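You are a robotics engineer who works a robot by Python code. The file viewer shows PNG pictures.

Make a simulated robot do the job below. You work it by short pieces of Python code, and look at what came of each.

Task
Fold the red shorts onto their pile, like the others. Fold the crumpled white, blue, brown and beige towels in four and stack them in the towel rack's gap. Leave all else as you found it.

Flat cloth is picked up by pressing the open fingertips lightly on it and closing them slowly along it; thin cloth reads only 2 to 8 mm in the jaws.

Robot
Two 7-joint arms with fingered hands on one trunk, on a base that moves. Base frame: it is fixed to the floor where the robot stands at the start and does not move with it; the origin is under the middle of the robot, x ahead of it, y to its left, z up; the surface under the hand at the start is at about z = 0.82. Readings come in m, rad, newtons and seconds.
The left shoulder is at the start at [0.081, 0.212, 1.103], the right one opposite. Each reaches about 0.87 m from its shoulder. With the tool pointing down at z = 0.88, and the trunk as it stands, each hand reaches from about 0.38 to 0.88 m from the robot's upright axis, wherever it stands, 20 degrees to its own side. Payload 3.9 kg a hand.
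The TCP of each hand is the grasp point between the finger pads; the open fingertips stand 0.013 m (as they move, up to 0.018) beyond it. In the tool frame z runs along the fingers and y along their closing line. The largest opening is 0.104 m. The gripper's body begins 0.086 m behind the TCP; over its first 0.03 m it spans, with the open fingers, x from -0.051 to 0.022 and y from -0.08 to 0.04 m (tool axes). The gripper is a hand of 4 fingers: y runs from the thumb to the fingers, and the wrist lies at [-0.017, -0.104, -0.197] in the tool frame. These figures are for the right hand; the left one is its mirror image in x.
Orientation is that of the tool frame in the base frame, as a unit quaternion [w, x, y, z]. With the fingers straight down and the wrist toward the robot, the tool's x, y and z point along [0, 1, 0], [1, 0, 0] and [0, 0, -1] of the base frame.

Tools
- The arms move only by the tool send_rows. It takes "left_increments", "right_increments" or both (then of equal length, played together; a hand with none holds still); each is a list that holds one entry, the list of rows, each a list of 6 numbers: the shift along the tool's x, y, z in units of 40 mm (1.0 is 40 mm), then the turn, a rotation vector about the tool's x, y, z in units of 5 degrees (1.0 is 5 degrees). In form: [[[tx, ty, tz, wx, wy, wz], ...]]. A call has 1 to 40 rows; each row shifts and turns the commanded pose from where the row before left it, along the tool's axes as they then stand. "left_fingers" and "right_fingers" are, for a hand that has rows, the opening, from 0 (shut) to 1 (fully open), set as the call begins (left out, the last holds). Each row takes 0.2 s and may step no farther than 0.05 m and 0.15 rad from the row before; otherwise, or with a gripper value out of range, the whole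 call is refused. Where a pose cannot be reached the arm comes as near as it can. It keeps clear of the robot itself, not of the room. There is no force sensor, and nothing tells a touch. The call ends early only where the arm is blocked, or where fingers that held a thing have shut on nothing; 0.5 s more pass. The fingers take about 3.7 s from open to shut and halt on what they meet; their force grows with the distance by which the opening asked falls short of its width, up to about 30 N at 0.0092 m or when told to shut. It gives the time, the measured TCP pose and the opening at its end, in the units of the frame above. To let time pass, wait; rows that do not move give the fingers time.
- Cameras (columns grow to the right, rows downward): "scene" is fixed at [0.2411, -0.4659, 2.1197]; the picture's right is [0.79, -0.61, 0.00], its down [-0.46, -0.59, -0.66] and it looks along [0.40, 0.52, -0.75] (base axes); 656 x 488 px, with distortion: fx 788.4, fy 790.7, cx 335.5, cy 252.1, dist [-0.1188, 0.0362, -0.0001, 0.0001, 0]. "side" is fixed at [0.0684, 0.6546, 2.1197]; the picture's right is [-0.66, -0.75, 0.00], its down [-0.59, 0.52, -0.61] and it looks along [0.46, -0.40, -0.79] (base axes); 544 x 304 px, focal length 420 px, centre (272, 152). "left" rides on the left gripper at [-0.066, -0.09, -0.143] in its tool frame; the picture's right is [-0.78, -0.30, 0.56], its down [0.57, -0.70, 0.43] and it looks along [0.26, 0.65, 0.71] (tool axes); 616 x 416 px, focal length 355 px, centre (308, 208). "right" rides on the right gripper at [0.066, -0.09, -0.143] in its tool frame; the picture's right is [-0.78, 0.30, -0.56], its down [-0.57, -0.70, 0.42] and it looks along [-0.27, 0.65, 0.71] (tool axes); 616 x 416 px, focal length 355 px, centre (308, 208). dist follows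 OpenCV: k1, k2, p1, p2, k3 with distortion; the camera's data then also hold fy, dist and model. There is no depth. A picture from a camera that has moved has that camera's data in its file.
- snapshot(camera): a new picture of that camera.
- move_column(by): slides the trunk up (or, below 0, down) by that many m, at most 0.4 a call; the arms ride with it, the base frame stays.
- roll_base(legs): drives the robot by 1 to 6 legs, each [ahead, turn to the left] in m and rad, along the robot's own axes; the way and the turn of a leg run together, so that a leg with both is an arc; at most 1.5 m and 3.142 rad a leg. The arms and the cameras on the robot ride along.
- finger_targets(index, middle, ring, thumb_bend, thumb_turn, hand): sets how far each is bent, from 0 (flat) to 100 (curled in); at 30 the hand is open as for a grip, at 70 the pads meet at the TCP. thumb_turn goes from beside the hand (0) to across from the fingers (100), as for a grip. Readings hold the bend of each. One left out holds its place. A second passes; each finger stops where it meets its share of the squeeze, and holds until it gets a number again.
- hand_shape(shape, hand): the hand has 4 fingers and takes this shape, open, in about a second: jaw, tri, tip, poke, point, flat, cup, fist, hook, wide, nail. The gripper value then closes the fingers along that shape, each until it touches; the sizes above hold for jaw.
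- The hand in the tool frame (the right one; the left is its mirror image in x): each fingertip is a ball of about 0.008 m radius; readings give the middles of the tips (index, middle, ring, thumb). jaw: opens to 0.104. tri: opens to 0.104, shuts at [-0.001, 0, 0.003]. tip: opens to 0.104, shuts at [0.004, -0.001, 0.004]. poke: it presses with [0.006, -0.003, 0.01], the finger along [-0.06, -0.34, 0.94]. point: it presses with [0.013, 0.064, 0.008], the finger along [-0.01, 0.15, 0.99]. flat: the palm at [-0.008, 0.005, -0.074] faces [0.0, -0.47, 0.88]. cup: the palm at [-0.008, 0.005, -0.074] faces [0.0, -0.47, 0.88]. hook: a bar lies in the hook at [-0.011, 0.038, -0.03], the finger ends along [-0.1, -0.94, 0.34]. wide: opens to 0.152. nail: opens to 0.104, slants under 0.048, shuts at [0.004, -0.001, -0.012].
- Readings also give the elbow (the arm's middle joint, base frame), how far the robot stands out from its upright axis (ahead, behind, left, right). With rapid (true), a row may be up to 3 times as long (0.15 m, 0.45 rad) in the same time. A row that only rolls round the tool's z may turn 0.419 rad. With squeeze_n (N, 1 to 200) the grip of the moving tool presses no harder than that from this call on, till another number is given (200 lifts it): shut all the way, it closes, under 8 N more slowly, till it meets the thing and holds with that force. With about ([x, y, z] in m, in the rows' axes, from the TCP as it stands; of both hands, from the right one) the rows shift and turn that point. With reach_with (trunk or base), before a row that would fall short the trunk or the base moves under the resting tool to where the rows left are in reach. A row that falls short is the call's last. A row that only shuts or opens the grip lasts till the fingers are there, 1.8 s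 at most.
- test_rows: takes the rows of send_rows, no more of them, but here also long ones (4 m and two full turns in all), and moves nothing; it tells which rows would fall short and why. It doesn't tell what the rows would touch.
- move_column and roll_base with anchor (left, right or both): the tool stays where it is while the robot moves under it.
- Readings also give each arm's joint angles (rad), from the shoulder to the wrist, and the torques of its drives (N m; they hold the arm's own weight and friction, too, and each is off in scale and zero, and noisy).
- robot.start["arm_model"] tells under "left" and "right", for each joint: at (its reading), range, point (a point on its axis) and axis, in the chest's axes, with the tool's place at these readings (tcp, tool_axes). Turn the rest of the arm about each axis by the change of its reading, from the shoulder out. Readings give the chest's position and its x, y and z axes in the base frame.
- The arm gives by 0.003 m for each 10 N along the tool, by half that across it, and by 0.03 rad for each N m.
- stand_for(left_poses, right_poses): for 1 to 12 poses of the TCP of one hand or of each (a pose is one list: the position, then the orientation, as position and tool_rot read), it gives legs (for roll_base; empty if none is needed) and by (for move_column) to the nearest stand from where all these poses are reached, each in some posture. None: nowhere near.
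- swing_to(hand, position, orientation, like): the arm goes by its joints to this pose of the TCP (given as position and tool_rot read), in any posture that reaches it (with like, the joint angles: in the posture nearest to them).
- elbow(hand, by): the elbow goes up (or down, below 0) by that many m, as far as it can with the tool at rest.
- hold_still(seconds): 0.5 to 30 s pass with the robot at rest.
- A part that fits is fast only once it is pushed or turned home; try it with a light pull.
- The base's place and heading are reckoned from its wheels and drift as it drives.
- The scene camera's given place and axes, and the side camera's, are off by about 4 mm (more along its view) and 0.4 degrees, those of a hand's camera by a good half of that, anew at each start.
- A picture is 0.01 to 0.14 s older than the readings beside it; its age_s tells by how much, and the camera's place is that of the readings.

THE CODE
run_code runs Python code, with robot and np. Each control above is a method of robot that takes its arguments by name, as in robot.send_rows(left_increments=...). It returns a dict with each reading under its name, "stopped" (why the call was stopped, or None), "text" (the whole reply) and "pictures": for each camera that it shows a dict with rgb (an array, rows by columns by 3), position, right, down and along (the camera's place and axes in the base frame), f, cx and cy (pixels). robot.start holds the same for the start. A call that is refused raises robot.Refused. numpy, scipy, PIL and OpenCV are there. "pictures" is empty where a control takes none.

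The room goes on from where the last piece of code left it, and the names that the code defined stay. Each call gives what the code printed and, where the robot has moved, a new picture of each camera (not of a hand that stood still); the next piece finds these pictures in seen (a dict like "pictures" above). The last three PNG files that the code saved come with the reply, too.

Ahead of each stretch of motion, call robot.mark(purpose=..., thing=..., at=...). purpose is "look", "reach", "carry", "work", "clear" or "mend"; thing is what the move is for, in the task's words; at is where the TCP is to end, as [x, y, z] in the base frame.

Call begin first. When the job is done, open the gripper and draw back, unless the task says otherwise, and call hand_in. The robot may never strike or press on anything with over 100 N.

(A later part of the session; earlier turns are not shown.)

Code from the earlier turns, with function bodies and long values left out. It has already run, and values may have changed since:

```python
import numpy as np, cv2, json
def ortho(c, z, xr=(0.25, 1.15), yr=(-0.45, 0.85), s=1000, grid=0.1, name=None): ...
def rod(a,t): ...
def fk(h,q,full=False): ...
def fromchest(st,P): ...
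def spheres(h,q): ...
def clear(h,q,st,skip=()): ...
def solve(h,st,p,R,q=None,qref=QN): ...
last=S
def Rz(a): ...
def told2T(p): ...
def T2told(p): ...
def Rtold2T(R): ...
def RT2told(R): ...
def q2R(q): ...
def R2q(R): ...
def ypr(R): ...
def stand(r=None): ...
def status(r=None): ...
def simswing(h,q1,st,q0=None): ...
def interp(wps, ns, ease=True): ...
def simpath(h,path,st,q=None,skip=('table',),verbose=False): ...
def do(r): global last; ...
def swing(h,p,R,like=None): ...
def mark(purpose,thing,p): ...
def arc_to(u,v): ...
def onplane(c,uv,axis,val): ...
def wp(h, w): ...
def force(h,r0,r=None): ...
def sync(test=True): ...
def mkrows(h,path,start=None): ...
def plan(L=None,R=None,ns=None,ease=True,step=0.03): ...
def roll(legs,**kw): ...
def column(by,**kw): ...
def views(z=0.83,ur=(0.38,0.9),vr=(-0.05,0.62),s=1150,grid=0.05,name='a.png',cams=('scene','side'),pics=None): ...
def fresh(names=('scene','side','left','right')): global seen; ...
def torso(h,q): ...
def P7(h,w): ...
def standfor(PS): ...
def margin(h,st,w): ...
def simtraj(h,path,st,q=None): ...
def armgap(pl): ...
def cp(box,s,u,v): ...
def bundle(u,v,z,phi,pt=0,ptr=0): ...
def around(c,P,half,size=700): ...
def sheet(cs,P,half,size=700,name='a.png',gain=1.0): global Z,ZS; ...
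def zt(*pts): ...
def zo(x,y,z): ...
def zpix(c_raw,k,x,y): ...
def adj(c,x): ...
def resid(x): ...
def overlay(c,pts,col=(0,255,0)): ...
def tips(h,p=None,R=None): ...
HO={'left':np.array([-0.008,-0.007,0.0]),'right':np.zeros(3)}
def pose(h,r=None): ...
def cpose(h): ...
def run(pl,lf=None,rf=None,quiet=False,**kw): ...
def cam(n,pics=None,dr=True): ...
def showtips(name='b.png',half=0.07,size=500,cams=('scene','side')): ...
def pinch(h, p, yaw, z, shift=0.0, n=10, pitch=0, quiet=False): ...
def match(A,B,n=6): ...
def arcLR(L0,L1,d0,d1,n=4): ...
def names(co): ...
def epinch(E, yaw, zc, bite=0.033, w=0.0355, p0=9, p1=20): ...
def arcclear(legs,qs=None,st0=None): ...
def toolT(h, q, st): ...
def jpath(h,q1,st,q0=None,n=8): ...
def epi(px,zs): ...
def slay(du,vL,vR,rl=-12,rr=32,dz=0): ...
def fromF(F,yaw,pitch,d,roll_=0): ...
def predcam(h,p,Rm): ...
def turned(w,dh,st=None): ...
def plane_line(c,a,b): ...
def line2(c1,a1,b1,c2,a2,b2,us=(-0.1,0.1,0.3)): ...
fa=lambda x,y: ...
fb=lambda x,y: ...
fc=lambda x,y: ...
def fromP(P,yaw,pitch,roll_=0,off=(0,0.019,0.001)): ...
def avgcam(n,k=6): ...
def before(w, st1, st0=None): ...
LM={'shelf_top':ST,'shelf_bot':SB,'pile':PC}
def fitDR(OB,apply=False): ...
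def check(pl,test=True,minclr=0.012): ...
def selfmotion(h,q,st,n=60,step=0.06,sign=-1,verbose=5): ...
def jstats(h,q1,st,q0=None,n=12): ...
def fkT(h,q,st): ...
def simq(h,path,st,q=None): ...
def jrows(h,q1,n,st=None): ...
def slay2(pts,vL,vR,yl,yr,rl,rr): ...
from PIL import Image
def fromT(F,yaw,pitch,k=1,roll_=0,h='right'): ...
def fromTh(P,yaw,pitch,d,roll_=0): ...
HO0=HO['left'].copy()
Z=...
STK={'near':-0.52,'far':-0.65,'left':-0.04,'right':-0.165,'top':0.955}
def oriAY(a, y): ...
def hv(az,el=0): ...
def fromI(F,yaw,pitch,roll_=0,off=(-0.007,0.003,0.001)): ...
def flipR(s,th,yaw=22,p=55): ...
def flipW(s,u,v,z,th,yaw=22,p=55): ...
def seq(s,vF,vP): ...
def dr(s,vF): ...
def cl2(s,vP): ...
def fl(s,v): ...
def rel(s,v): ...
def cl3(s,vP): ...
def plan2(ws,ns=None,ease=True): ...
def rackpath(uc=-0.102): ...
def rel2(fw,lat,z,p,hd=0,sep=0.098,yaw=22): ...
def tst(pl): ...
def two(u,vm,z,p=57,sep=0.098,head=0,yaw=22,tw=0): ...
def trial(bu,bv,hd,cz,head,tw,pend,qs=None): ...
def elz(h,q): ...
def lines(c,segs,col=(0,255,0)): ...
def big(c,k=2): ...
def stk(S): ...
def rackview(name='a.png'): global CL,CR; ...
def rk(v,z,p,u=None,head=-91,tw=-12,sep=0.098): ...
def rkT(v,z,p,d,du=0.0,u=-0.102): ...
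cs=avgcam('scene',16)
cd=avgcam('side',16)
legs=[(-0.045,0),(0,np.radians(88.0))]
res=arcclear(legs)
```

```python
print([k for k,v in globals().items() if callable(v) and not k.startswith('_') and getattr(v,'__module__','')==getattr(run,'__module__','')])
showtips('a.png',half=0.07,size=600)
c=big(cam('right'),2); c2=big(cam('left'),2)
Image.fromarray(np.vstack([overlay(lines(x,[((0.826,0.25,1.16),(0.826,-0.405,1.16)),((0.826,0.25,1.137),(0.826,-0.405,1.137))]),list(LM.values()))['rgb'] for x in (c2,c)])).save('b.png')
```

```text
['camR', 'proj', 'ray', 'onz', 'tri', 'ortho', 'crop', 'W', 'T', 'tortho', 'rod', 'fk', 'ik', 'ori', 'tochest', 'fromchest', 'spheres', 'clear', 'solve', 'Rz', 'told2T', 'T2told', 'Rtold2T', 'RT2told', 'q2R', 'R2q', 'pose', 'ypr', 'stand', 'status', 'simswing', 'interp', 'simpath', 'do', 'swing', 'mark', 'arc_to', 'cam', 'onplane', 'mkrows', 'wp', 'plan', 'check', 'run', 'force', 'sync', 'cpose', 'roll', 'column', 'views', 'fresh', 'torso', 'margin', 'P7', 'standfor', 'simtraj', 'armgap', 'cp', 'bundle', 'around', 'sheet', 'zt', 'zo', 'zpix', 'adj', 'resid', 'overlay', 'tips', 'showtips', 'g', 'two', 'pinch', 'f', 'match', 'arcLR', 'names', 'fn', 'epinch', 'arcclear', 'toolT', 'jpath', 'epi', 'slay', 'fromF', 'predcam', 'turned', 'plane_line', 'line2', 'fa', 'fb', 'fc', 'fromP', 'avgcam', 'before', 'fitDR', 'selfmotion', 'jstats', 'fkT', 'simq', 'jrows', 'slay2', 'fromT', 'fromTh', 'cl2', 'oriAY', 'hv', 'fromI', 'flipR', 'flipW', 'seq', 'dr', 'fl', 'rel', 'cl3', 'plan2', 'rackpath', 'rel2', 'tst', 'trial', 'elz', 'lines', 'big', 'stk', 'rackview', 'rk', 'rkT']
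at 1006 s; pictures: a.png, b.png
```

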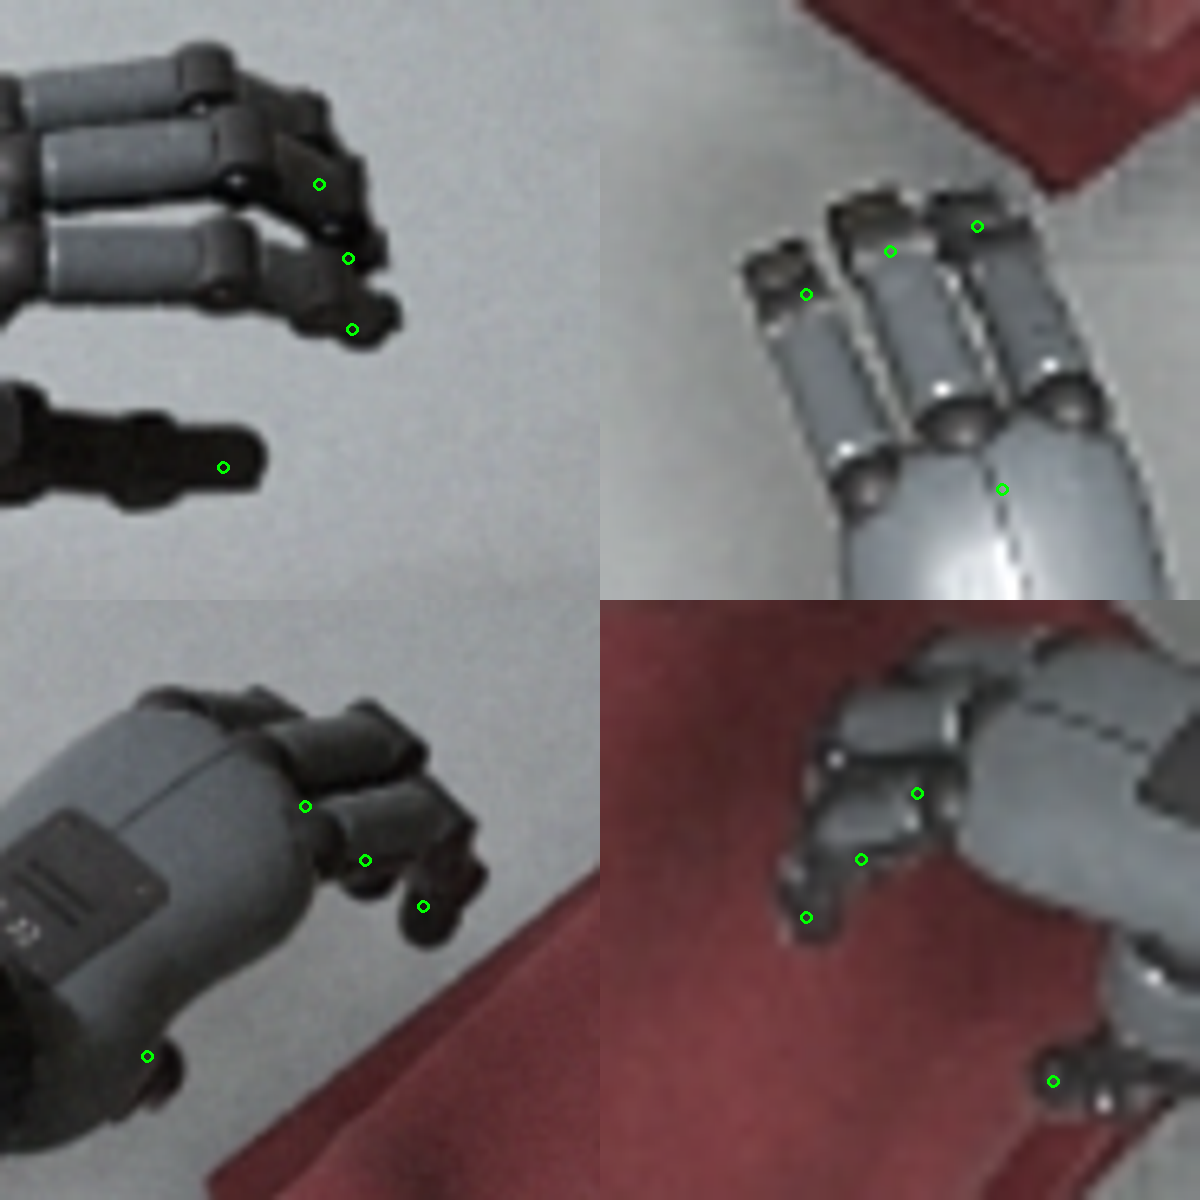

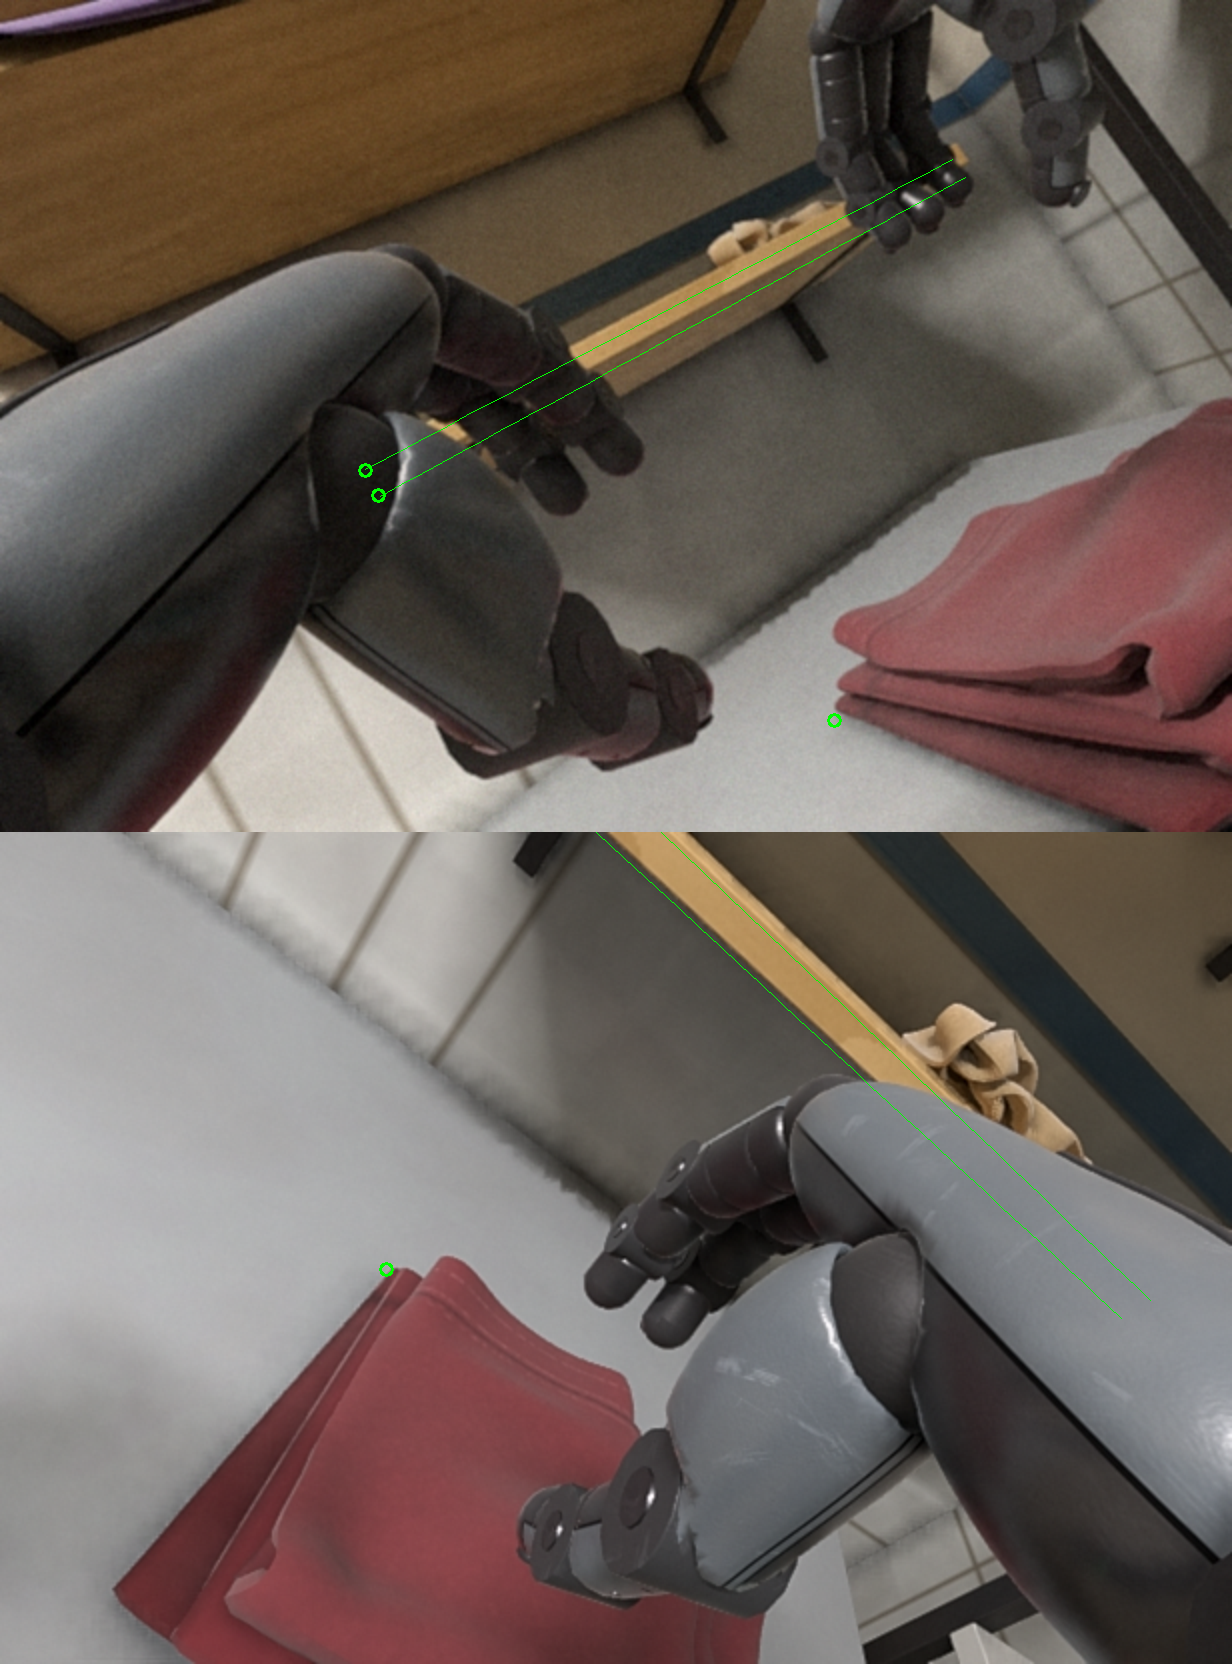

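```python
pL,RL=wp('left',(0.52,0.40,1.06,-22,20,0))
q1,e=solve('left',stand(),pL-HO['left'],RL); print(q1.round(2),e,simswing('left',q1,stand()))
q0=np.array(last['left_joint angles'])
pts=np.array([fromchest(stand(),fk('left',q0+(q1-q0)*t)[0]) for t in np.linspace(0,1,9)]); print(pts.round(3))
SR=fromchest(stand(),spheres('right',np.array(last['right_joint angles']))[:,:3])
print('gap',min(np.linalg.norm(fromchest(stand(),spheres('left',q0+(q1-q0)*t)[:,:3])[:,None]-SR[None],axis=2).min() for t in np.linspace(0,1,15)))
```

```text
[ 0.15  0.57 -0.08  2.28  0.6  -1.25  0.16] 5.116952121578557e-05 (np.float64(0.138), (np.float64(0.196), 'table', 22))
[[0.466 0.219 1.033]
 [0.451 0.167 1.083]
 [0.434 0.138 1.116]
 [0.427 0.13  1.131]
 [0.438 0.142 1.132]
 [0.464 0.175 1.122]
 [0.497 0.231 1.106]
 [0.523 0.31  1.085]
 [0.528 0.407 1.06 ]]
gap 0.09978355245865687
at 1006 s; pictures: none, as the robot has not moved
```

```python
pR,RR_=wp('right',(0.64,-0.12,1.265,-8,36,0))
q2,e=solve('right',stand(),pR,RR_); print(q2.round(2),e,simswing('right',q2,stand()))
q0=np.array(last['right_joint angles']); print(np.array([fromchest(stand(),fk('right',q0+(q2-q0)*t)[0]) for t in np.linspace(0,1,6)]).round(3))
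print(arcclear([(0.112,0)],{'right':q2,'left':q1}))
for w in [(0.925,-0.16,1.175,-20,30,0),(0.925,-0.16,1.175,-40,25,0),(0.925,-0.16,1.175,0,45,0),(0.94,-0.2,1.19,-20,30,0)]:
    for cz in (1.247,1.35):
        q,e=solve('right',(0.076,0.19,0.4,cz),*wp('right',w)); print(w,cz,q.round(2),round(e,4),clear('right',q,(0.076,0.19,0.4,cz)))
```

```text
[ 0.65  0.6  -0.02  1.97  0.2  -1.37  0.47] 2.100464759528536e-05 (np.float64(0.165), (np.float64(0.114), 'sock', 20))
[[ 0.494  0.013  1.069]
 [ 0.539  0.066  1.135]
 [ 0.573  0.092  1.211]
 [ 0.602  0.069  1.276]
 [ 0.628 -0.008  1.303]
 [ 0.64  -0.12   1.265]]
({'right': (0.083, 'sock', 18, 0), 'left': (0.205, 'low', 20, 0)}, array([0.076, 0.19 , 0.441, 1.246]))
(0.925, -0.16, 1.175, -20, 30, 0) 1.247 [ 1.02  0.52 -0.24  1.01  0.01 -0.96  0.67] 0.0001 (np.float64(0.029), 'low', 22)
(0.925, -0.16, 1.175, -20, 30, 0) 1.35 [ 0.88  0.46 -0.26  0.95 -0.12 -0.78  0.79] 0.0001 (np.float64(0.029), 'low', 22)
(0.925, -0.16, 1.175, -40, 25, 0) 1.247 [ 1.24  0.45 -0.42  0.69 -0.11 -1.16  1.02] 0.0002 (np.float64(0.034), 'low', 22)
(0.925, -0.16, 1.175, -40, 25, 0) 1.35 [ 1.1   0.41 -0.46  0.66 -0.2  -1.03  1.17] 0.0002 (np.float64(0.034), 'low', 22)
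(0.925, -0.16, 1.175, 0, 45, 0) 1.247 [ 0.82  0.58 -0.14  1.19  0.34 -0.56  0.28] 0.0001 (np.float64(0.011), 'low', 22)
(0.925, -0.16, 1.175, 0, 45, 0) 1.35 [ 0.71  0.5  -0.15  1.08  0.25 -0.34  0.31] 0.0001 (np.float64(0.011), 'low', 22)
(0.94, -0.2, 1.19, -20, 30, 0) 1.247 [ 1.12  0.56 -0.25  0.84  0.1  -0.87  0.6 ] 0.0001 (np.float64(0.044), 'low', 22)
(0.94, -0.2, 1.19, -20, 30, 0) 1.35 [ 0.98  0.5  -0.26  0.79 -0.02 -0.7   0.72] 0.0001 (np.float64(0.044), 'low', 22)
at 1006 s; pictures: none, as the robot has not moved
```

```python
mark('reach','beige towel',(0.75,-0.12,1.265))
pl=plan(R=[(0.64,-0.12,1.265,-8,36,0)],ns=[10])
if check(pl):
    run(pl)
    r=swing('left',pL-HO['left'],RL,q1); sync(); status()
    res=arcclear([(0.112,0)]); print(res)
    if min(v[0] for v in res[0].values())>0.04: roll([(0.112,0)])
cr=avgcam('right',5);cl=avgcam('left',3);cs=avgcam('scene',6)
sheet([cr,cs],(0.98,-0.25,1.18),0.16,size=850,gain=1.3)
```

```text
right 10 rows; max step 0.036 0.039 [ 1.49  1.68 -1.44  2.07  0.52 -0.82  1.48] err 0.0046 clr 0.118 ('rack2', 5, 0)
arm gap 0.145 0 [20, 21]
every row is in reach
t 1008.3 stopped None
  right [ 0.64  -0.12   1.265] err [ 0.1 -0.   0.4] ypr [-7.7 35.9 -0.3] w 0.0503 bend [50, 51, 51, 50] q [ 1.5  1.7 -1.4  2.1  0.5 -0.8  1.5] clr 0.127 sock
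t 1011.0 stopped None stand [-0.036  0.189  0.418  1.246] out [0.72, 0.24, 0.52, 0.56]
  left [0.52 0.4  1.06] ypr [-21.8  20.2  -0.3] w 0.0499 bend [51.0, 51.0, 51.0, 51.0, 100.0] q [ 0.14  0.89 -0.18  2.29  0.68 -1.05  0.39] clr (np.float64(0.299), 'low', 20)
  right [ 0.64  -0.12   1.265] ypr [-7.7 35.9 -0.3] w 0.0503 bend [50.0, 51.0, 51.0, 50.0, 100.0] q [ 1.49  1.68 -1.44  2.07  0.53 -0.82  1.47] clr (np.float64(0.127), 'sock', 20)
({'left': (0.205, 'low', 20, 0), 'right': (0.082, 'sock', 18, 0)}, array([0.076, 0.19 , 0.418, 1.246]))
t 1012.8 stopped None stand [0.076 0.19  0.365 1.246] out [0.72, 0.24, 0.52, 0.56]
  left [0.632 0.4   1.06 ] ypr [-22.1  20.1  -0. ] w 0.0499 bend [51.0, 51.0, 51.0, 51.0, 100.0] q [ 0.14  0.89 -0.18  2.29  0.68 -1.04  0.38] clr (np.float64(0.205), 'low', 20)
  right [ 0.751 -0.12   1.266] ypr [-7.7 36.  -0.4] w 0.0503 bend [50.0, 51.0, 51.0, 50.0, 100.0] q [ 1.49  1.68 -1.44  2.07  0.53 -0.82  1.47] clr (np.float64(0.082), 'sock', 18)
at 1013 s; pictures: scene, right, left, side, a.png
```

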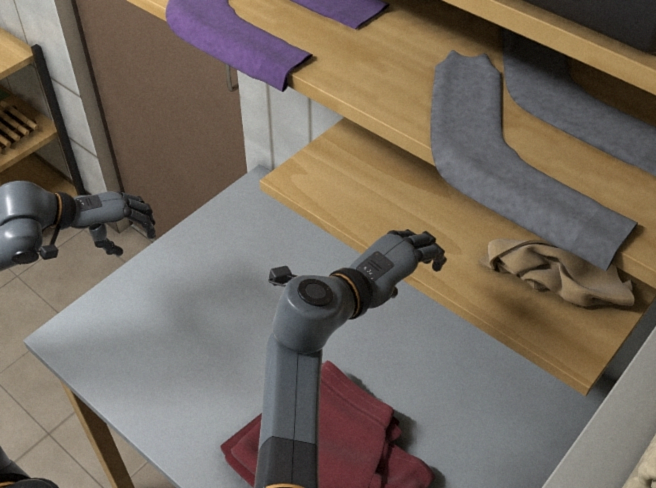

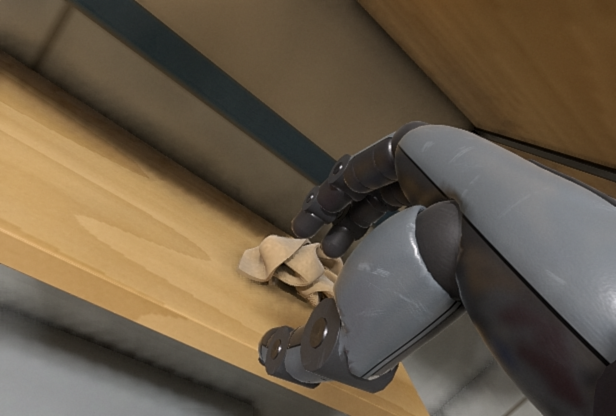

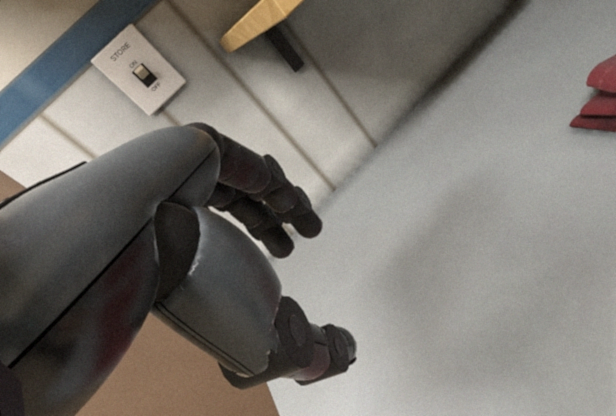

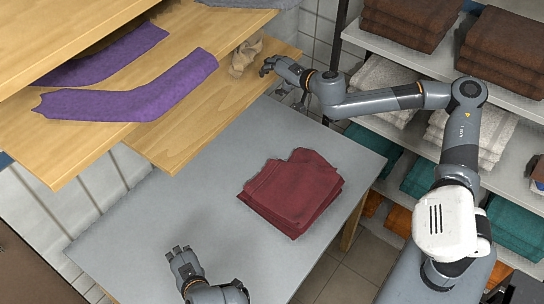

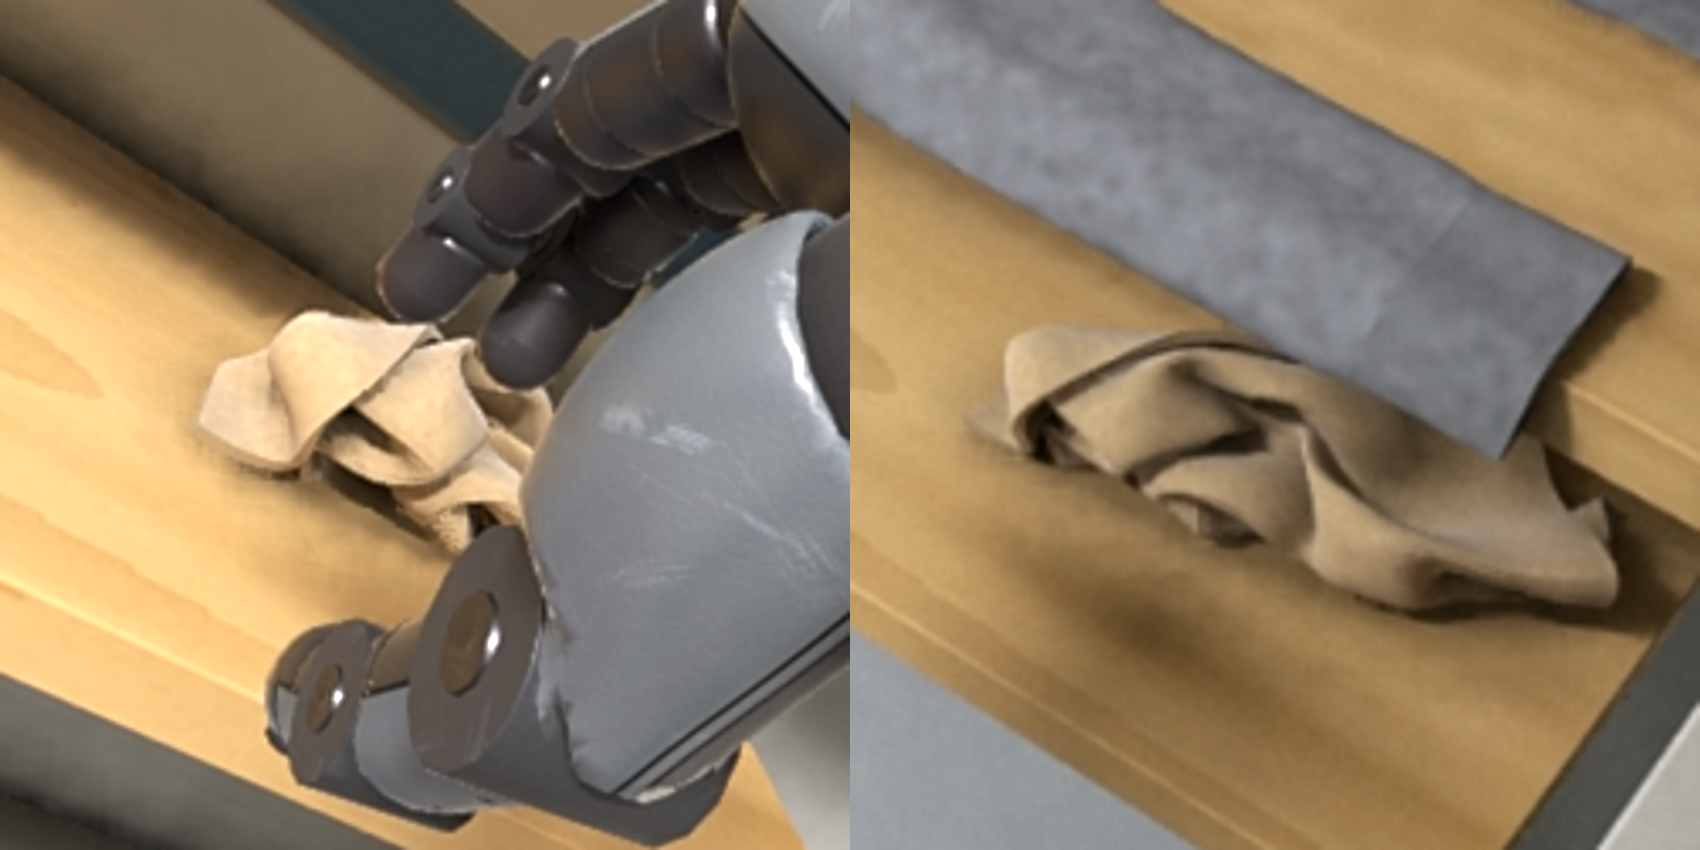

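```python
cr=avgcam('right',10);cs=avgcam('scene',16);cd=avgcam('side',16)
sheet([cr,cs,cd],(0.95,-0.17,1.18),0.075,size=750,gain=1.15)
Image.fromarray(np.hstack([ortho(c,1.168,(0.88,1.04),(-0.26,-0.10),4000,0.02) for c in (cr,cd)])).save('b.png')
```

```text
at 1013 s; pictures: a.png, b.png
```

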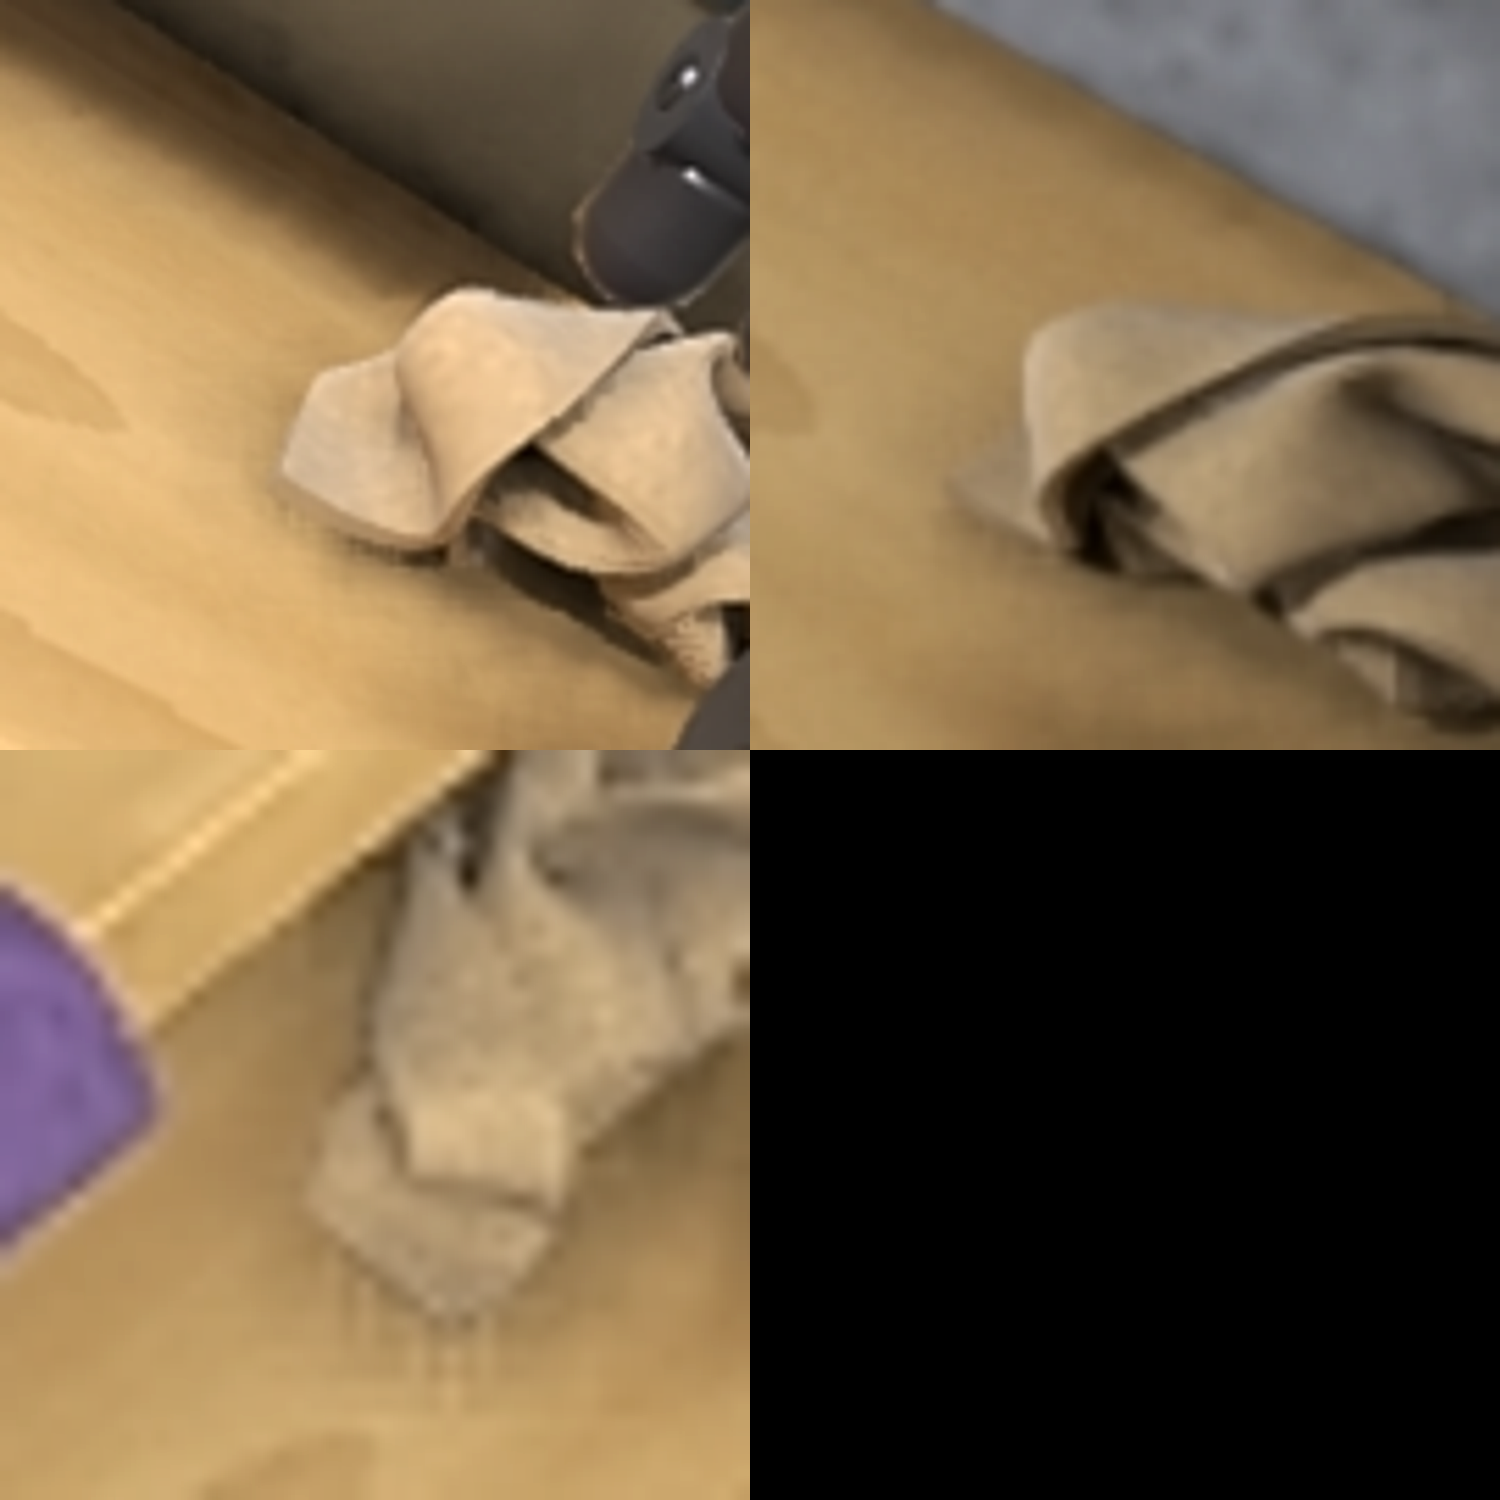

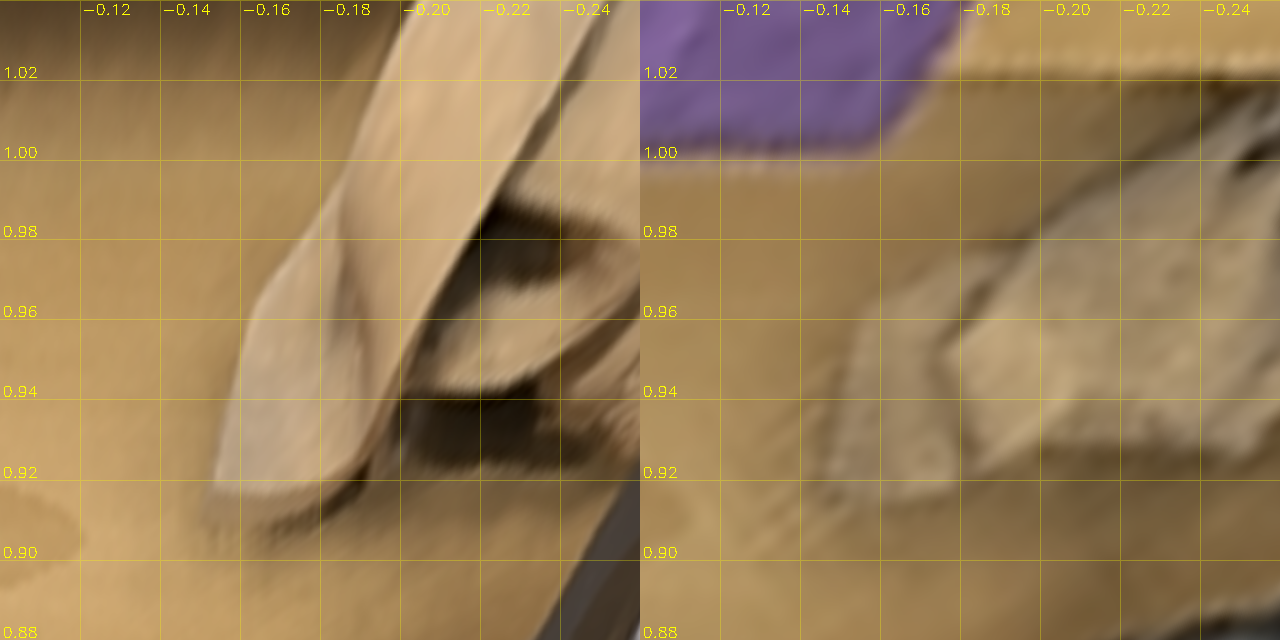

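```python
print('corner',zt((283,468),(945,488),(455,1318)),'kink',zt((320,372),(305,1195)),'wall top',zt((465,292),(1100,305)),'wall foot near',zt((440,535),(550,1235)))
r=do(robot.hand_shape(shape='wide',hand='right')); print(last['right_fingertips'],last['right_bend'],last['right_width'])
for pit,rl,yw in [(27,12,-12),(30,12,-12),(27,15,0)]:
    w=fromT((0.947,-0.174,1.171),yw,pit,2,rl); p,Rm=wp('right',w); print(np.round(w,3)); print(tips('right',p,Rm).round(3))
    for y,z in [(0.005,-0.074),(-0.03,-0.075),(-0.065,-0.05)]: print('  ',(p+Rm@np.array([0,y,z])).round(3))
    print(simpath('right',interp([cpose('right'),(p,Rm)],[6],False),stand()))
```

```text
corner (array([ 0.916, -0.151,  1.168]), array([0.003, 0.002, 0.003])) kink (array([ 0.968, -0.163,  1.165]), array([0.002, 0.002])) wall top (array([ 0.936, -0.165,  1.211]), array([0.001, 0.001])) wall foot near (array([ 0.918, -0.182,  1.17 ]), array([0.005, 0.005]))
[[0.0144, 0.0819, -0.0139], [-0.0107, 0.0795, -0.0101], [-0.0373, 0.08, -0.0129], [-0.0001, -0.0808, -0.0109]] [15.0, 19.0, 16.0, 0.0, 96.0] 0.1439
[  0.888  -0.121   1.13  -12.     27.     12.   ]
[[ 0.954 -0.124  1.182]
 [ 0.951 -0.148  1.173]
 [ 0.947 -0.174  1.171]
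 [ 0.812 -0.108  1.103]]
   [ 0.857 -0.13   1.197]
   [ 0.826 -0.124  1.182]
   [ 0.807 -0.115  1.144]
(array([ 1.358,  1.212, -1.52 ,  1.404,  0.595, -0.47 ,  1.513]), np.float64(0.0001), (np.float64(-0.014), 'low', 22, 5))
[  0.89   -0.122   1.127 -12.     30.     12.   ]
[[ 0.953 -0.124  1.182]
 [ 0.951 -0.148  1.173]
 [ 0.947 -0.174  1.171]
 [ 0.816 -0.108  1.096]]
   [ 0.855 -0.13   1.192]
   [ 0.825 -0.124  1.175]
   [ 0.809 -0.115  1.137]
(array([ 1.307,  1.209, -1.49 ,  1.393,  0.43 , -0.447,  1.63 ]), np.float64(0.0), (np.float64(-0.02), 'low', 22, 5))
[ 0.877 -0.135  1.132  0.    27.    15.   ]
[[ 0.942 -0.124  1.185]
 [ 0.945 -0.148  1.174]
 [ 0.947 -0.174  1.171]
 [ 0.8   -0.138  1.105]]
   [ 0.849 -0.154  1.198]
   [ 0.817 -0.154  1.183]
   [ 0.797 -0.148  1.146]
(array([ 1.53 ,  1.274, -1.791,  1.375,  1.041, -0.107,  1.142]), np.float64(0.0001), (np.float64(-0.01), 'low', 22, 5))
at 1014 s; pictures: scene, right, side
```

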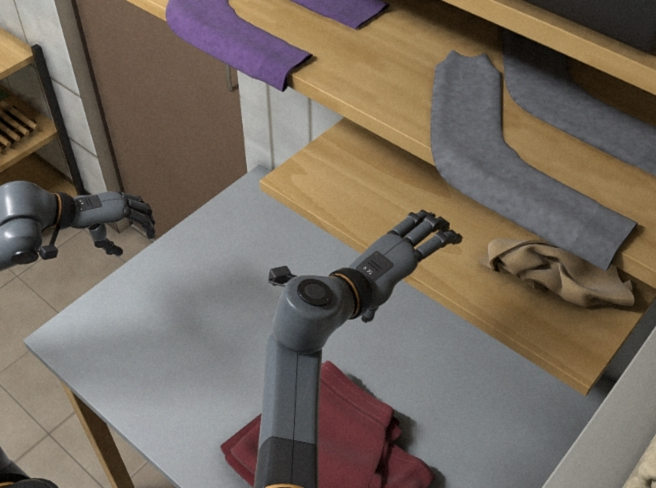

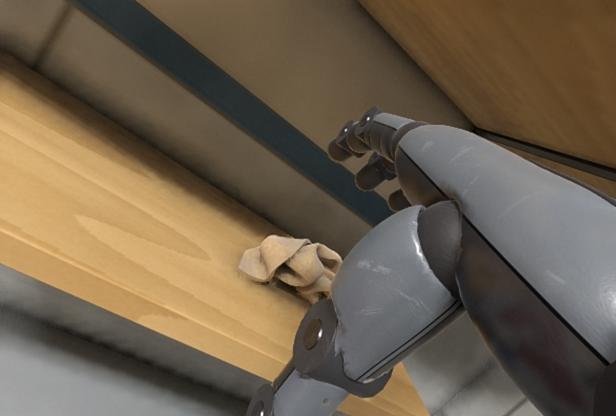

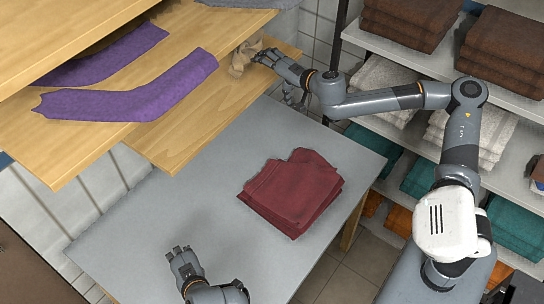

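```python
def T3(F,yw=-10,pit=18,rl=12): return fromT(F,yw,pit,2,rl)
w=T3((0.945,-0.171,1.170)); p,Rm=wp('right',w); print(tips('right',p,Rm).round(3),[(p+Rm@np.array([0,y,z])).round(3) for y,z in [(-0.04,-0.08),(-0.06,-0.052)]])
mark('reach','beige towel',w[:3])
pl=plan(R=[T3((0.885,-0.140,1.235),-9,24,7),T3((0.922,-0.150,1.190)),T3((0.943,-0.169,1.178))],ns=[6,5,4])
if check(pl,minclr=-0.002): run(pl)
print(tips('right').round(4))
cr=avgcam('right',4);cs=avgcam('scene',6);cd=avgcam('side',6)
sheet([overlay(cr,tips('right')),overlay(cd,tips('right'))],(0.94,-0.16,1.18),0.075,size=750,gain=1.15)
```

```text
[[ 0.952 -0.121  1.182]
 [ 0.948 -0.145  1.173]
 [ 0.945 -0.171  1.17 ]
 [ 0.799 -0.108  1.126]] [array([ 0.814, -0.125,  1.203]), array([ 0.805, -0.117,  1.17 ])]
right 15 rows; max step 0.021 0.048 [ 1.48  1.21 -1.53  1.4   1.09 -0.58  1.11] err 0.0001 clr 0.014 ('low', 22, 14)
arm gap 0.331 0 [0, 0]
every row is in reach
t 1017.3 stopped None
  right [ 0.876 -0.117  1.148] err [ 0.   0.4 -0.5] ypr [-10.  18.  12.] w 0.1517 bend [14, 16, 12, 0] q [ 1.5  1.2 -1.5  1.4  1.1 -0.6  1.1] clr 0.015 low
[[ 0.95  -0.119  1.189]
 [ 0.949 -0.144  1.184]
 [ 0.946 -0.17   1.182]
 [ 0.795 -0.106  1.135]]
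at 1018 s; pictures: scene, right, side, a.png
```

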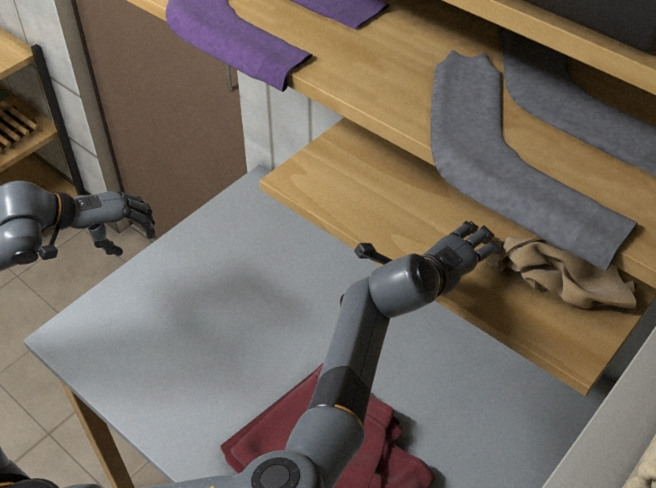

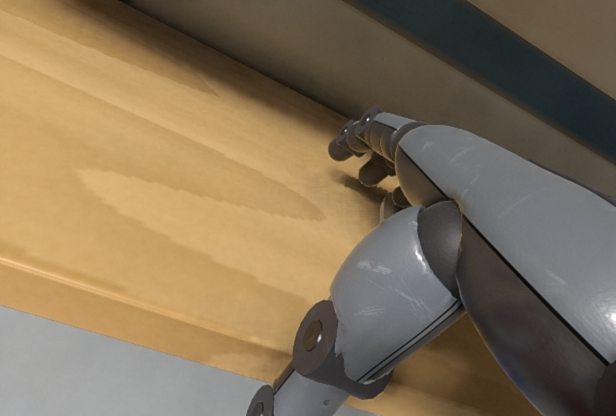

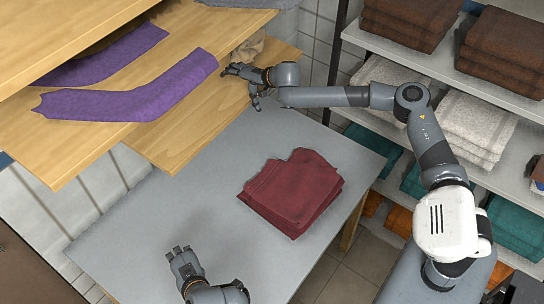

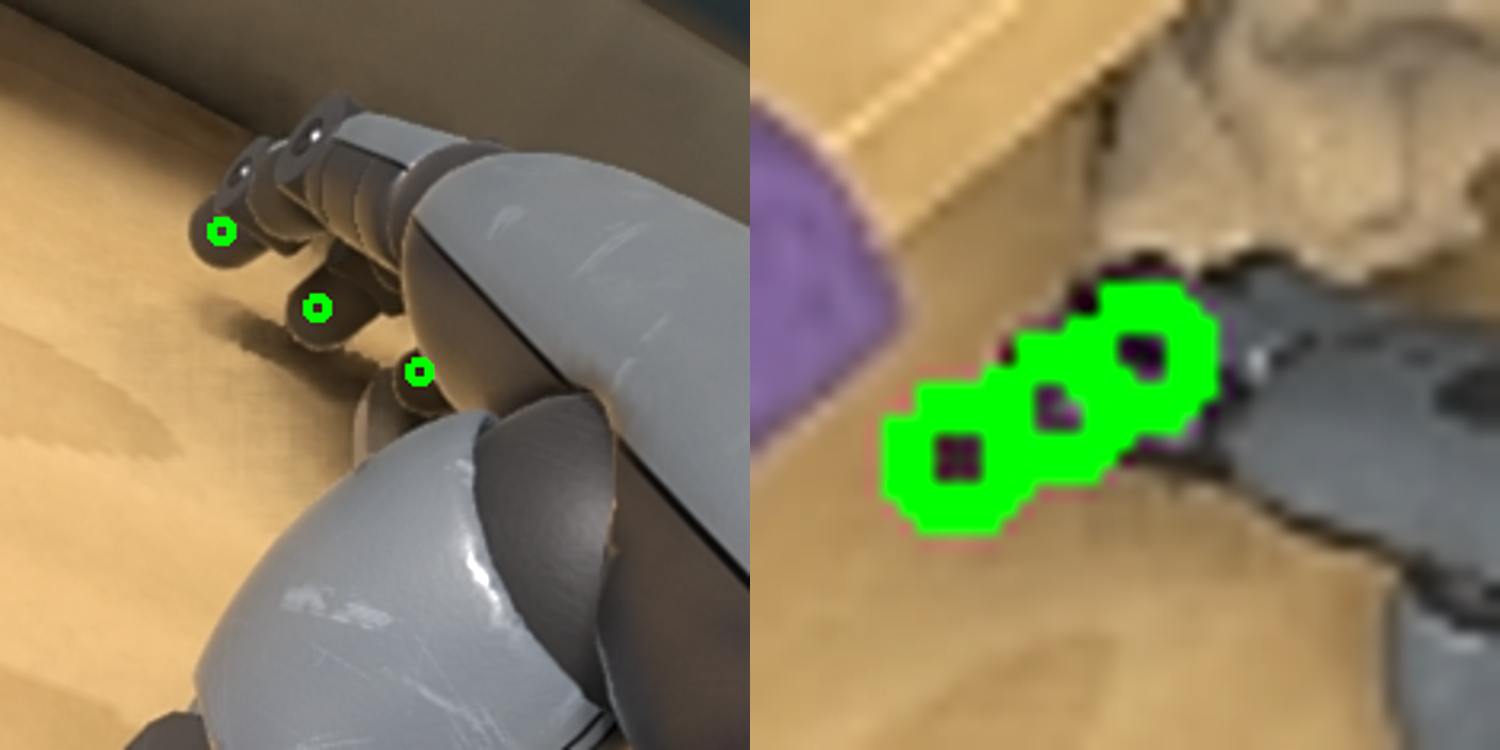

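```python
for z in (1.165,1.175): print(z,[zo(*p,z) for p in [(357,460),(355,410),(385,368)]])
cs=avgcam('scene',12)
sheet([cs,cr],(0.945,-0.18,1.175),0.06,size=750,gain=1.5)
Image.fromarray(np.hstack([overlay(z,tips('right')[2:3])['rgb'] for z in Z])).save('b.png')
```

```text
1.165 [array([ 0.932, -0.163,  1.165]), array([ 0.952, -0.166,  1.165]), array([ 0.979, -0.18 ,  1.165])]
1.175 [array([ 0.914, -0.153,  1.175]), array([ 0.932, -0.156,  1.175]), array([ 0.957, -0.168,  1.175])]
at 1018 s; pictures: a.png, b.png
```

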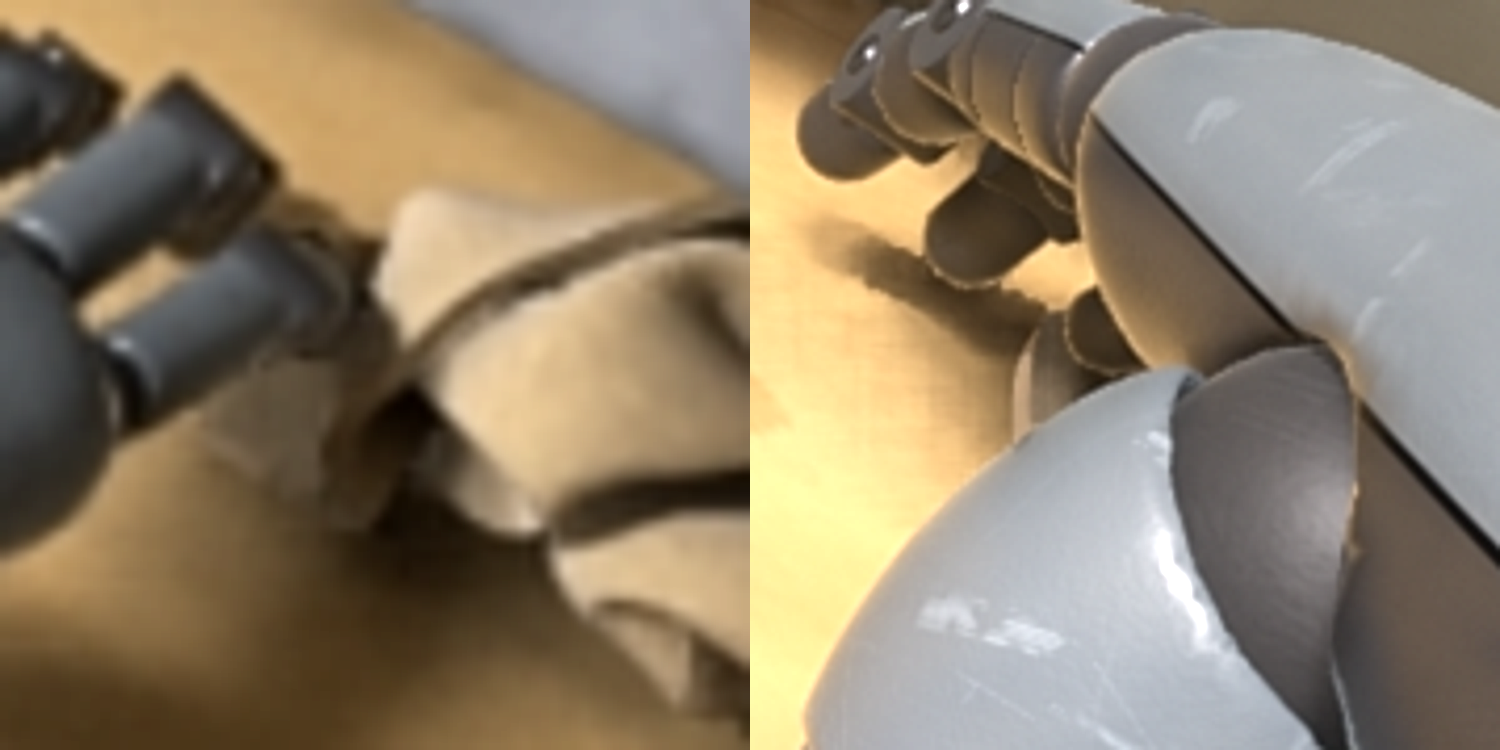

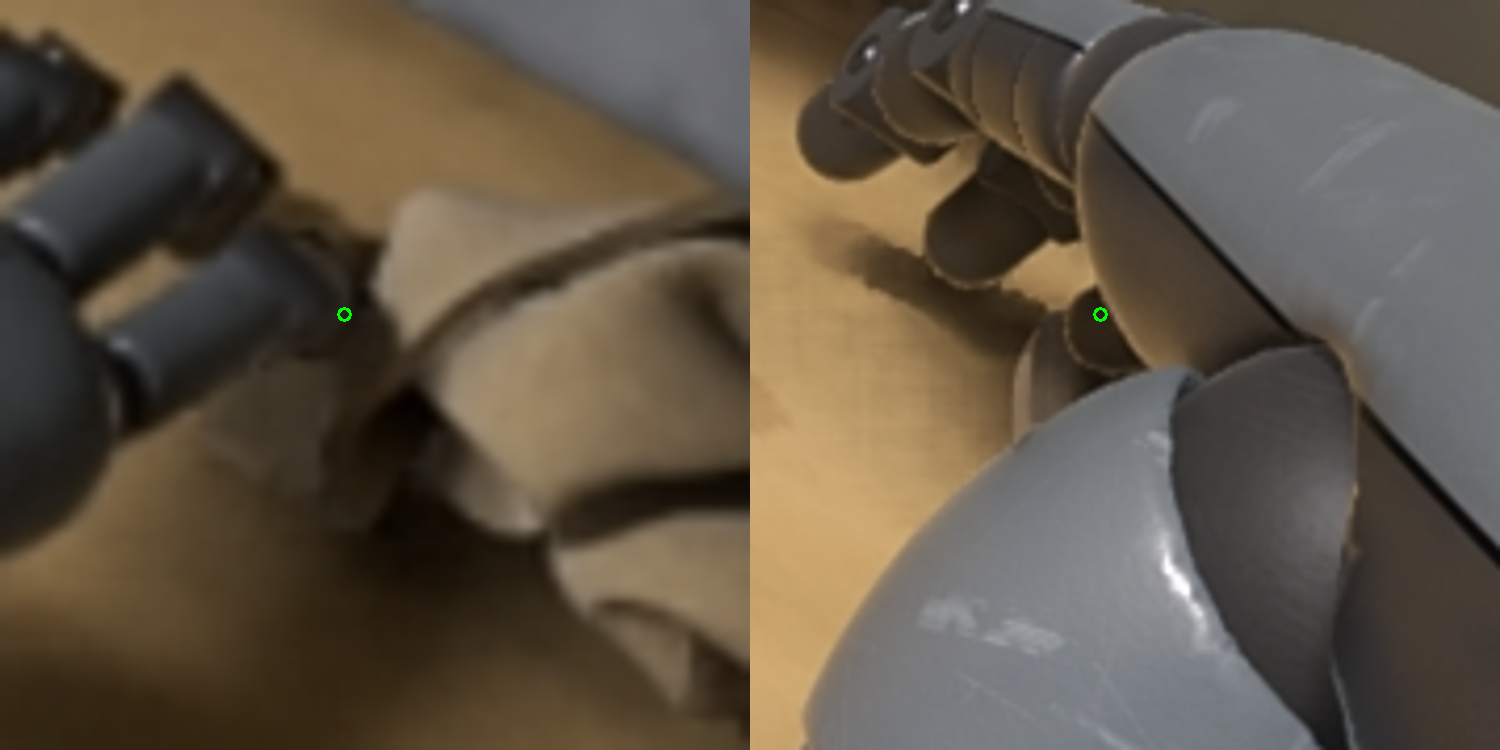

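```python
print('corner',zo(195,425,1.165))
mark('work','beige towel',T3((0.875,-0.155,1.169))[:3])
pl=plan(R=[T3((0.944,-0.180,1.176),-10,18,14),T3((0.943,-0.181,1.168),-10,18,15),T3((0.885,-0.155,1.168),-8,20,15)],ns=[2,3,7])
if check(pl,minclr=-0.002): run(pl)
print(tips('right').round(4))
cr=avgcam('right',4);cs=avgcam('scene',8);cd=avgcam('side',6)
sheet([cs,cr],(0.90,-0.17,1.175),0.10,size=750,gain=1.4)
```

```text
corner [ 0.925 -0.158  1.165]
right 12 rows; max step 0.013 0.018 [ 1.34  1.43 -1.46  1.73  0.84 -0.51  1.34] err 0.0002 clr 0.002 ('low', 22, 4)
arm gap 0.331 0 [0, 0]
every row is in reach
t 1020.3 stopped None
  right [ 0.814 -0.105  1.137] err [-0.1 -0.2  3.4] ypr [-8.1 20.3 15. ] w 0.1517 bend [14, 16, 13, 0] q [ 1.4  1.4 -1.5  1.7  0.8 -0.5  1.4] clr 0.024 low
[[ 0.885 -0.105  1.181]
 [ 0.886 -0.129  1.175]
 [ 0.883 -0.155  1.172]
 [ 0.732 -0.097  1.119]]
at 1020 s; pictures: scene, right, side, a.png
```

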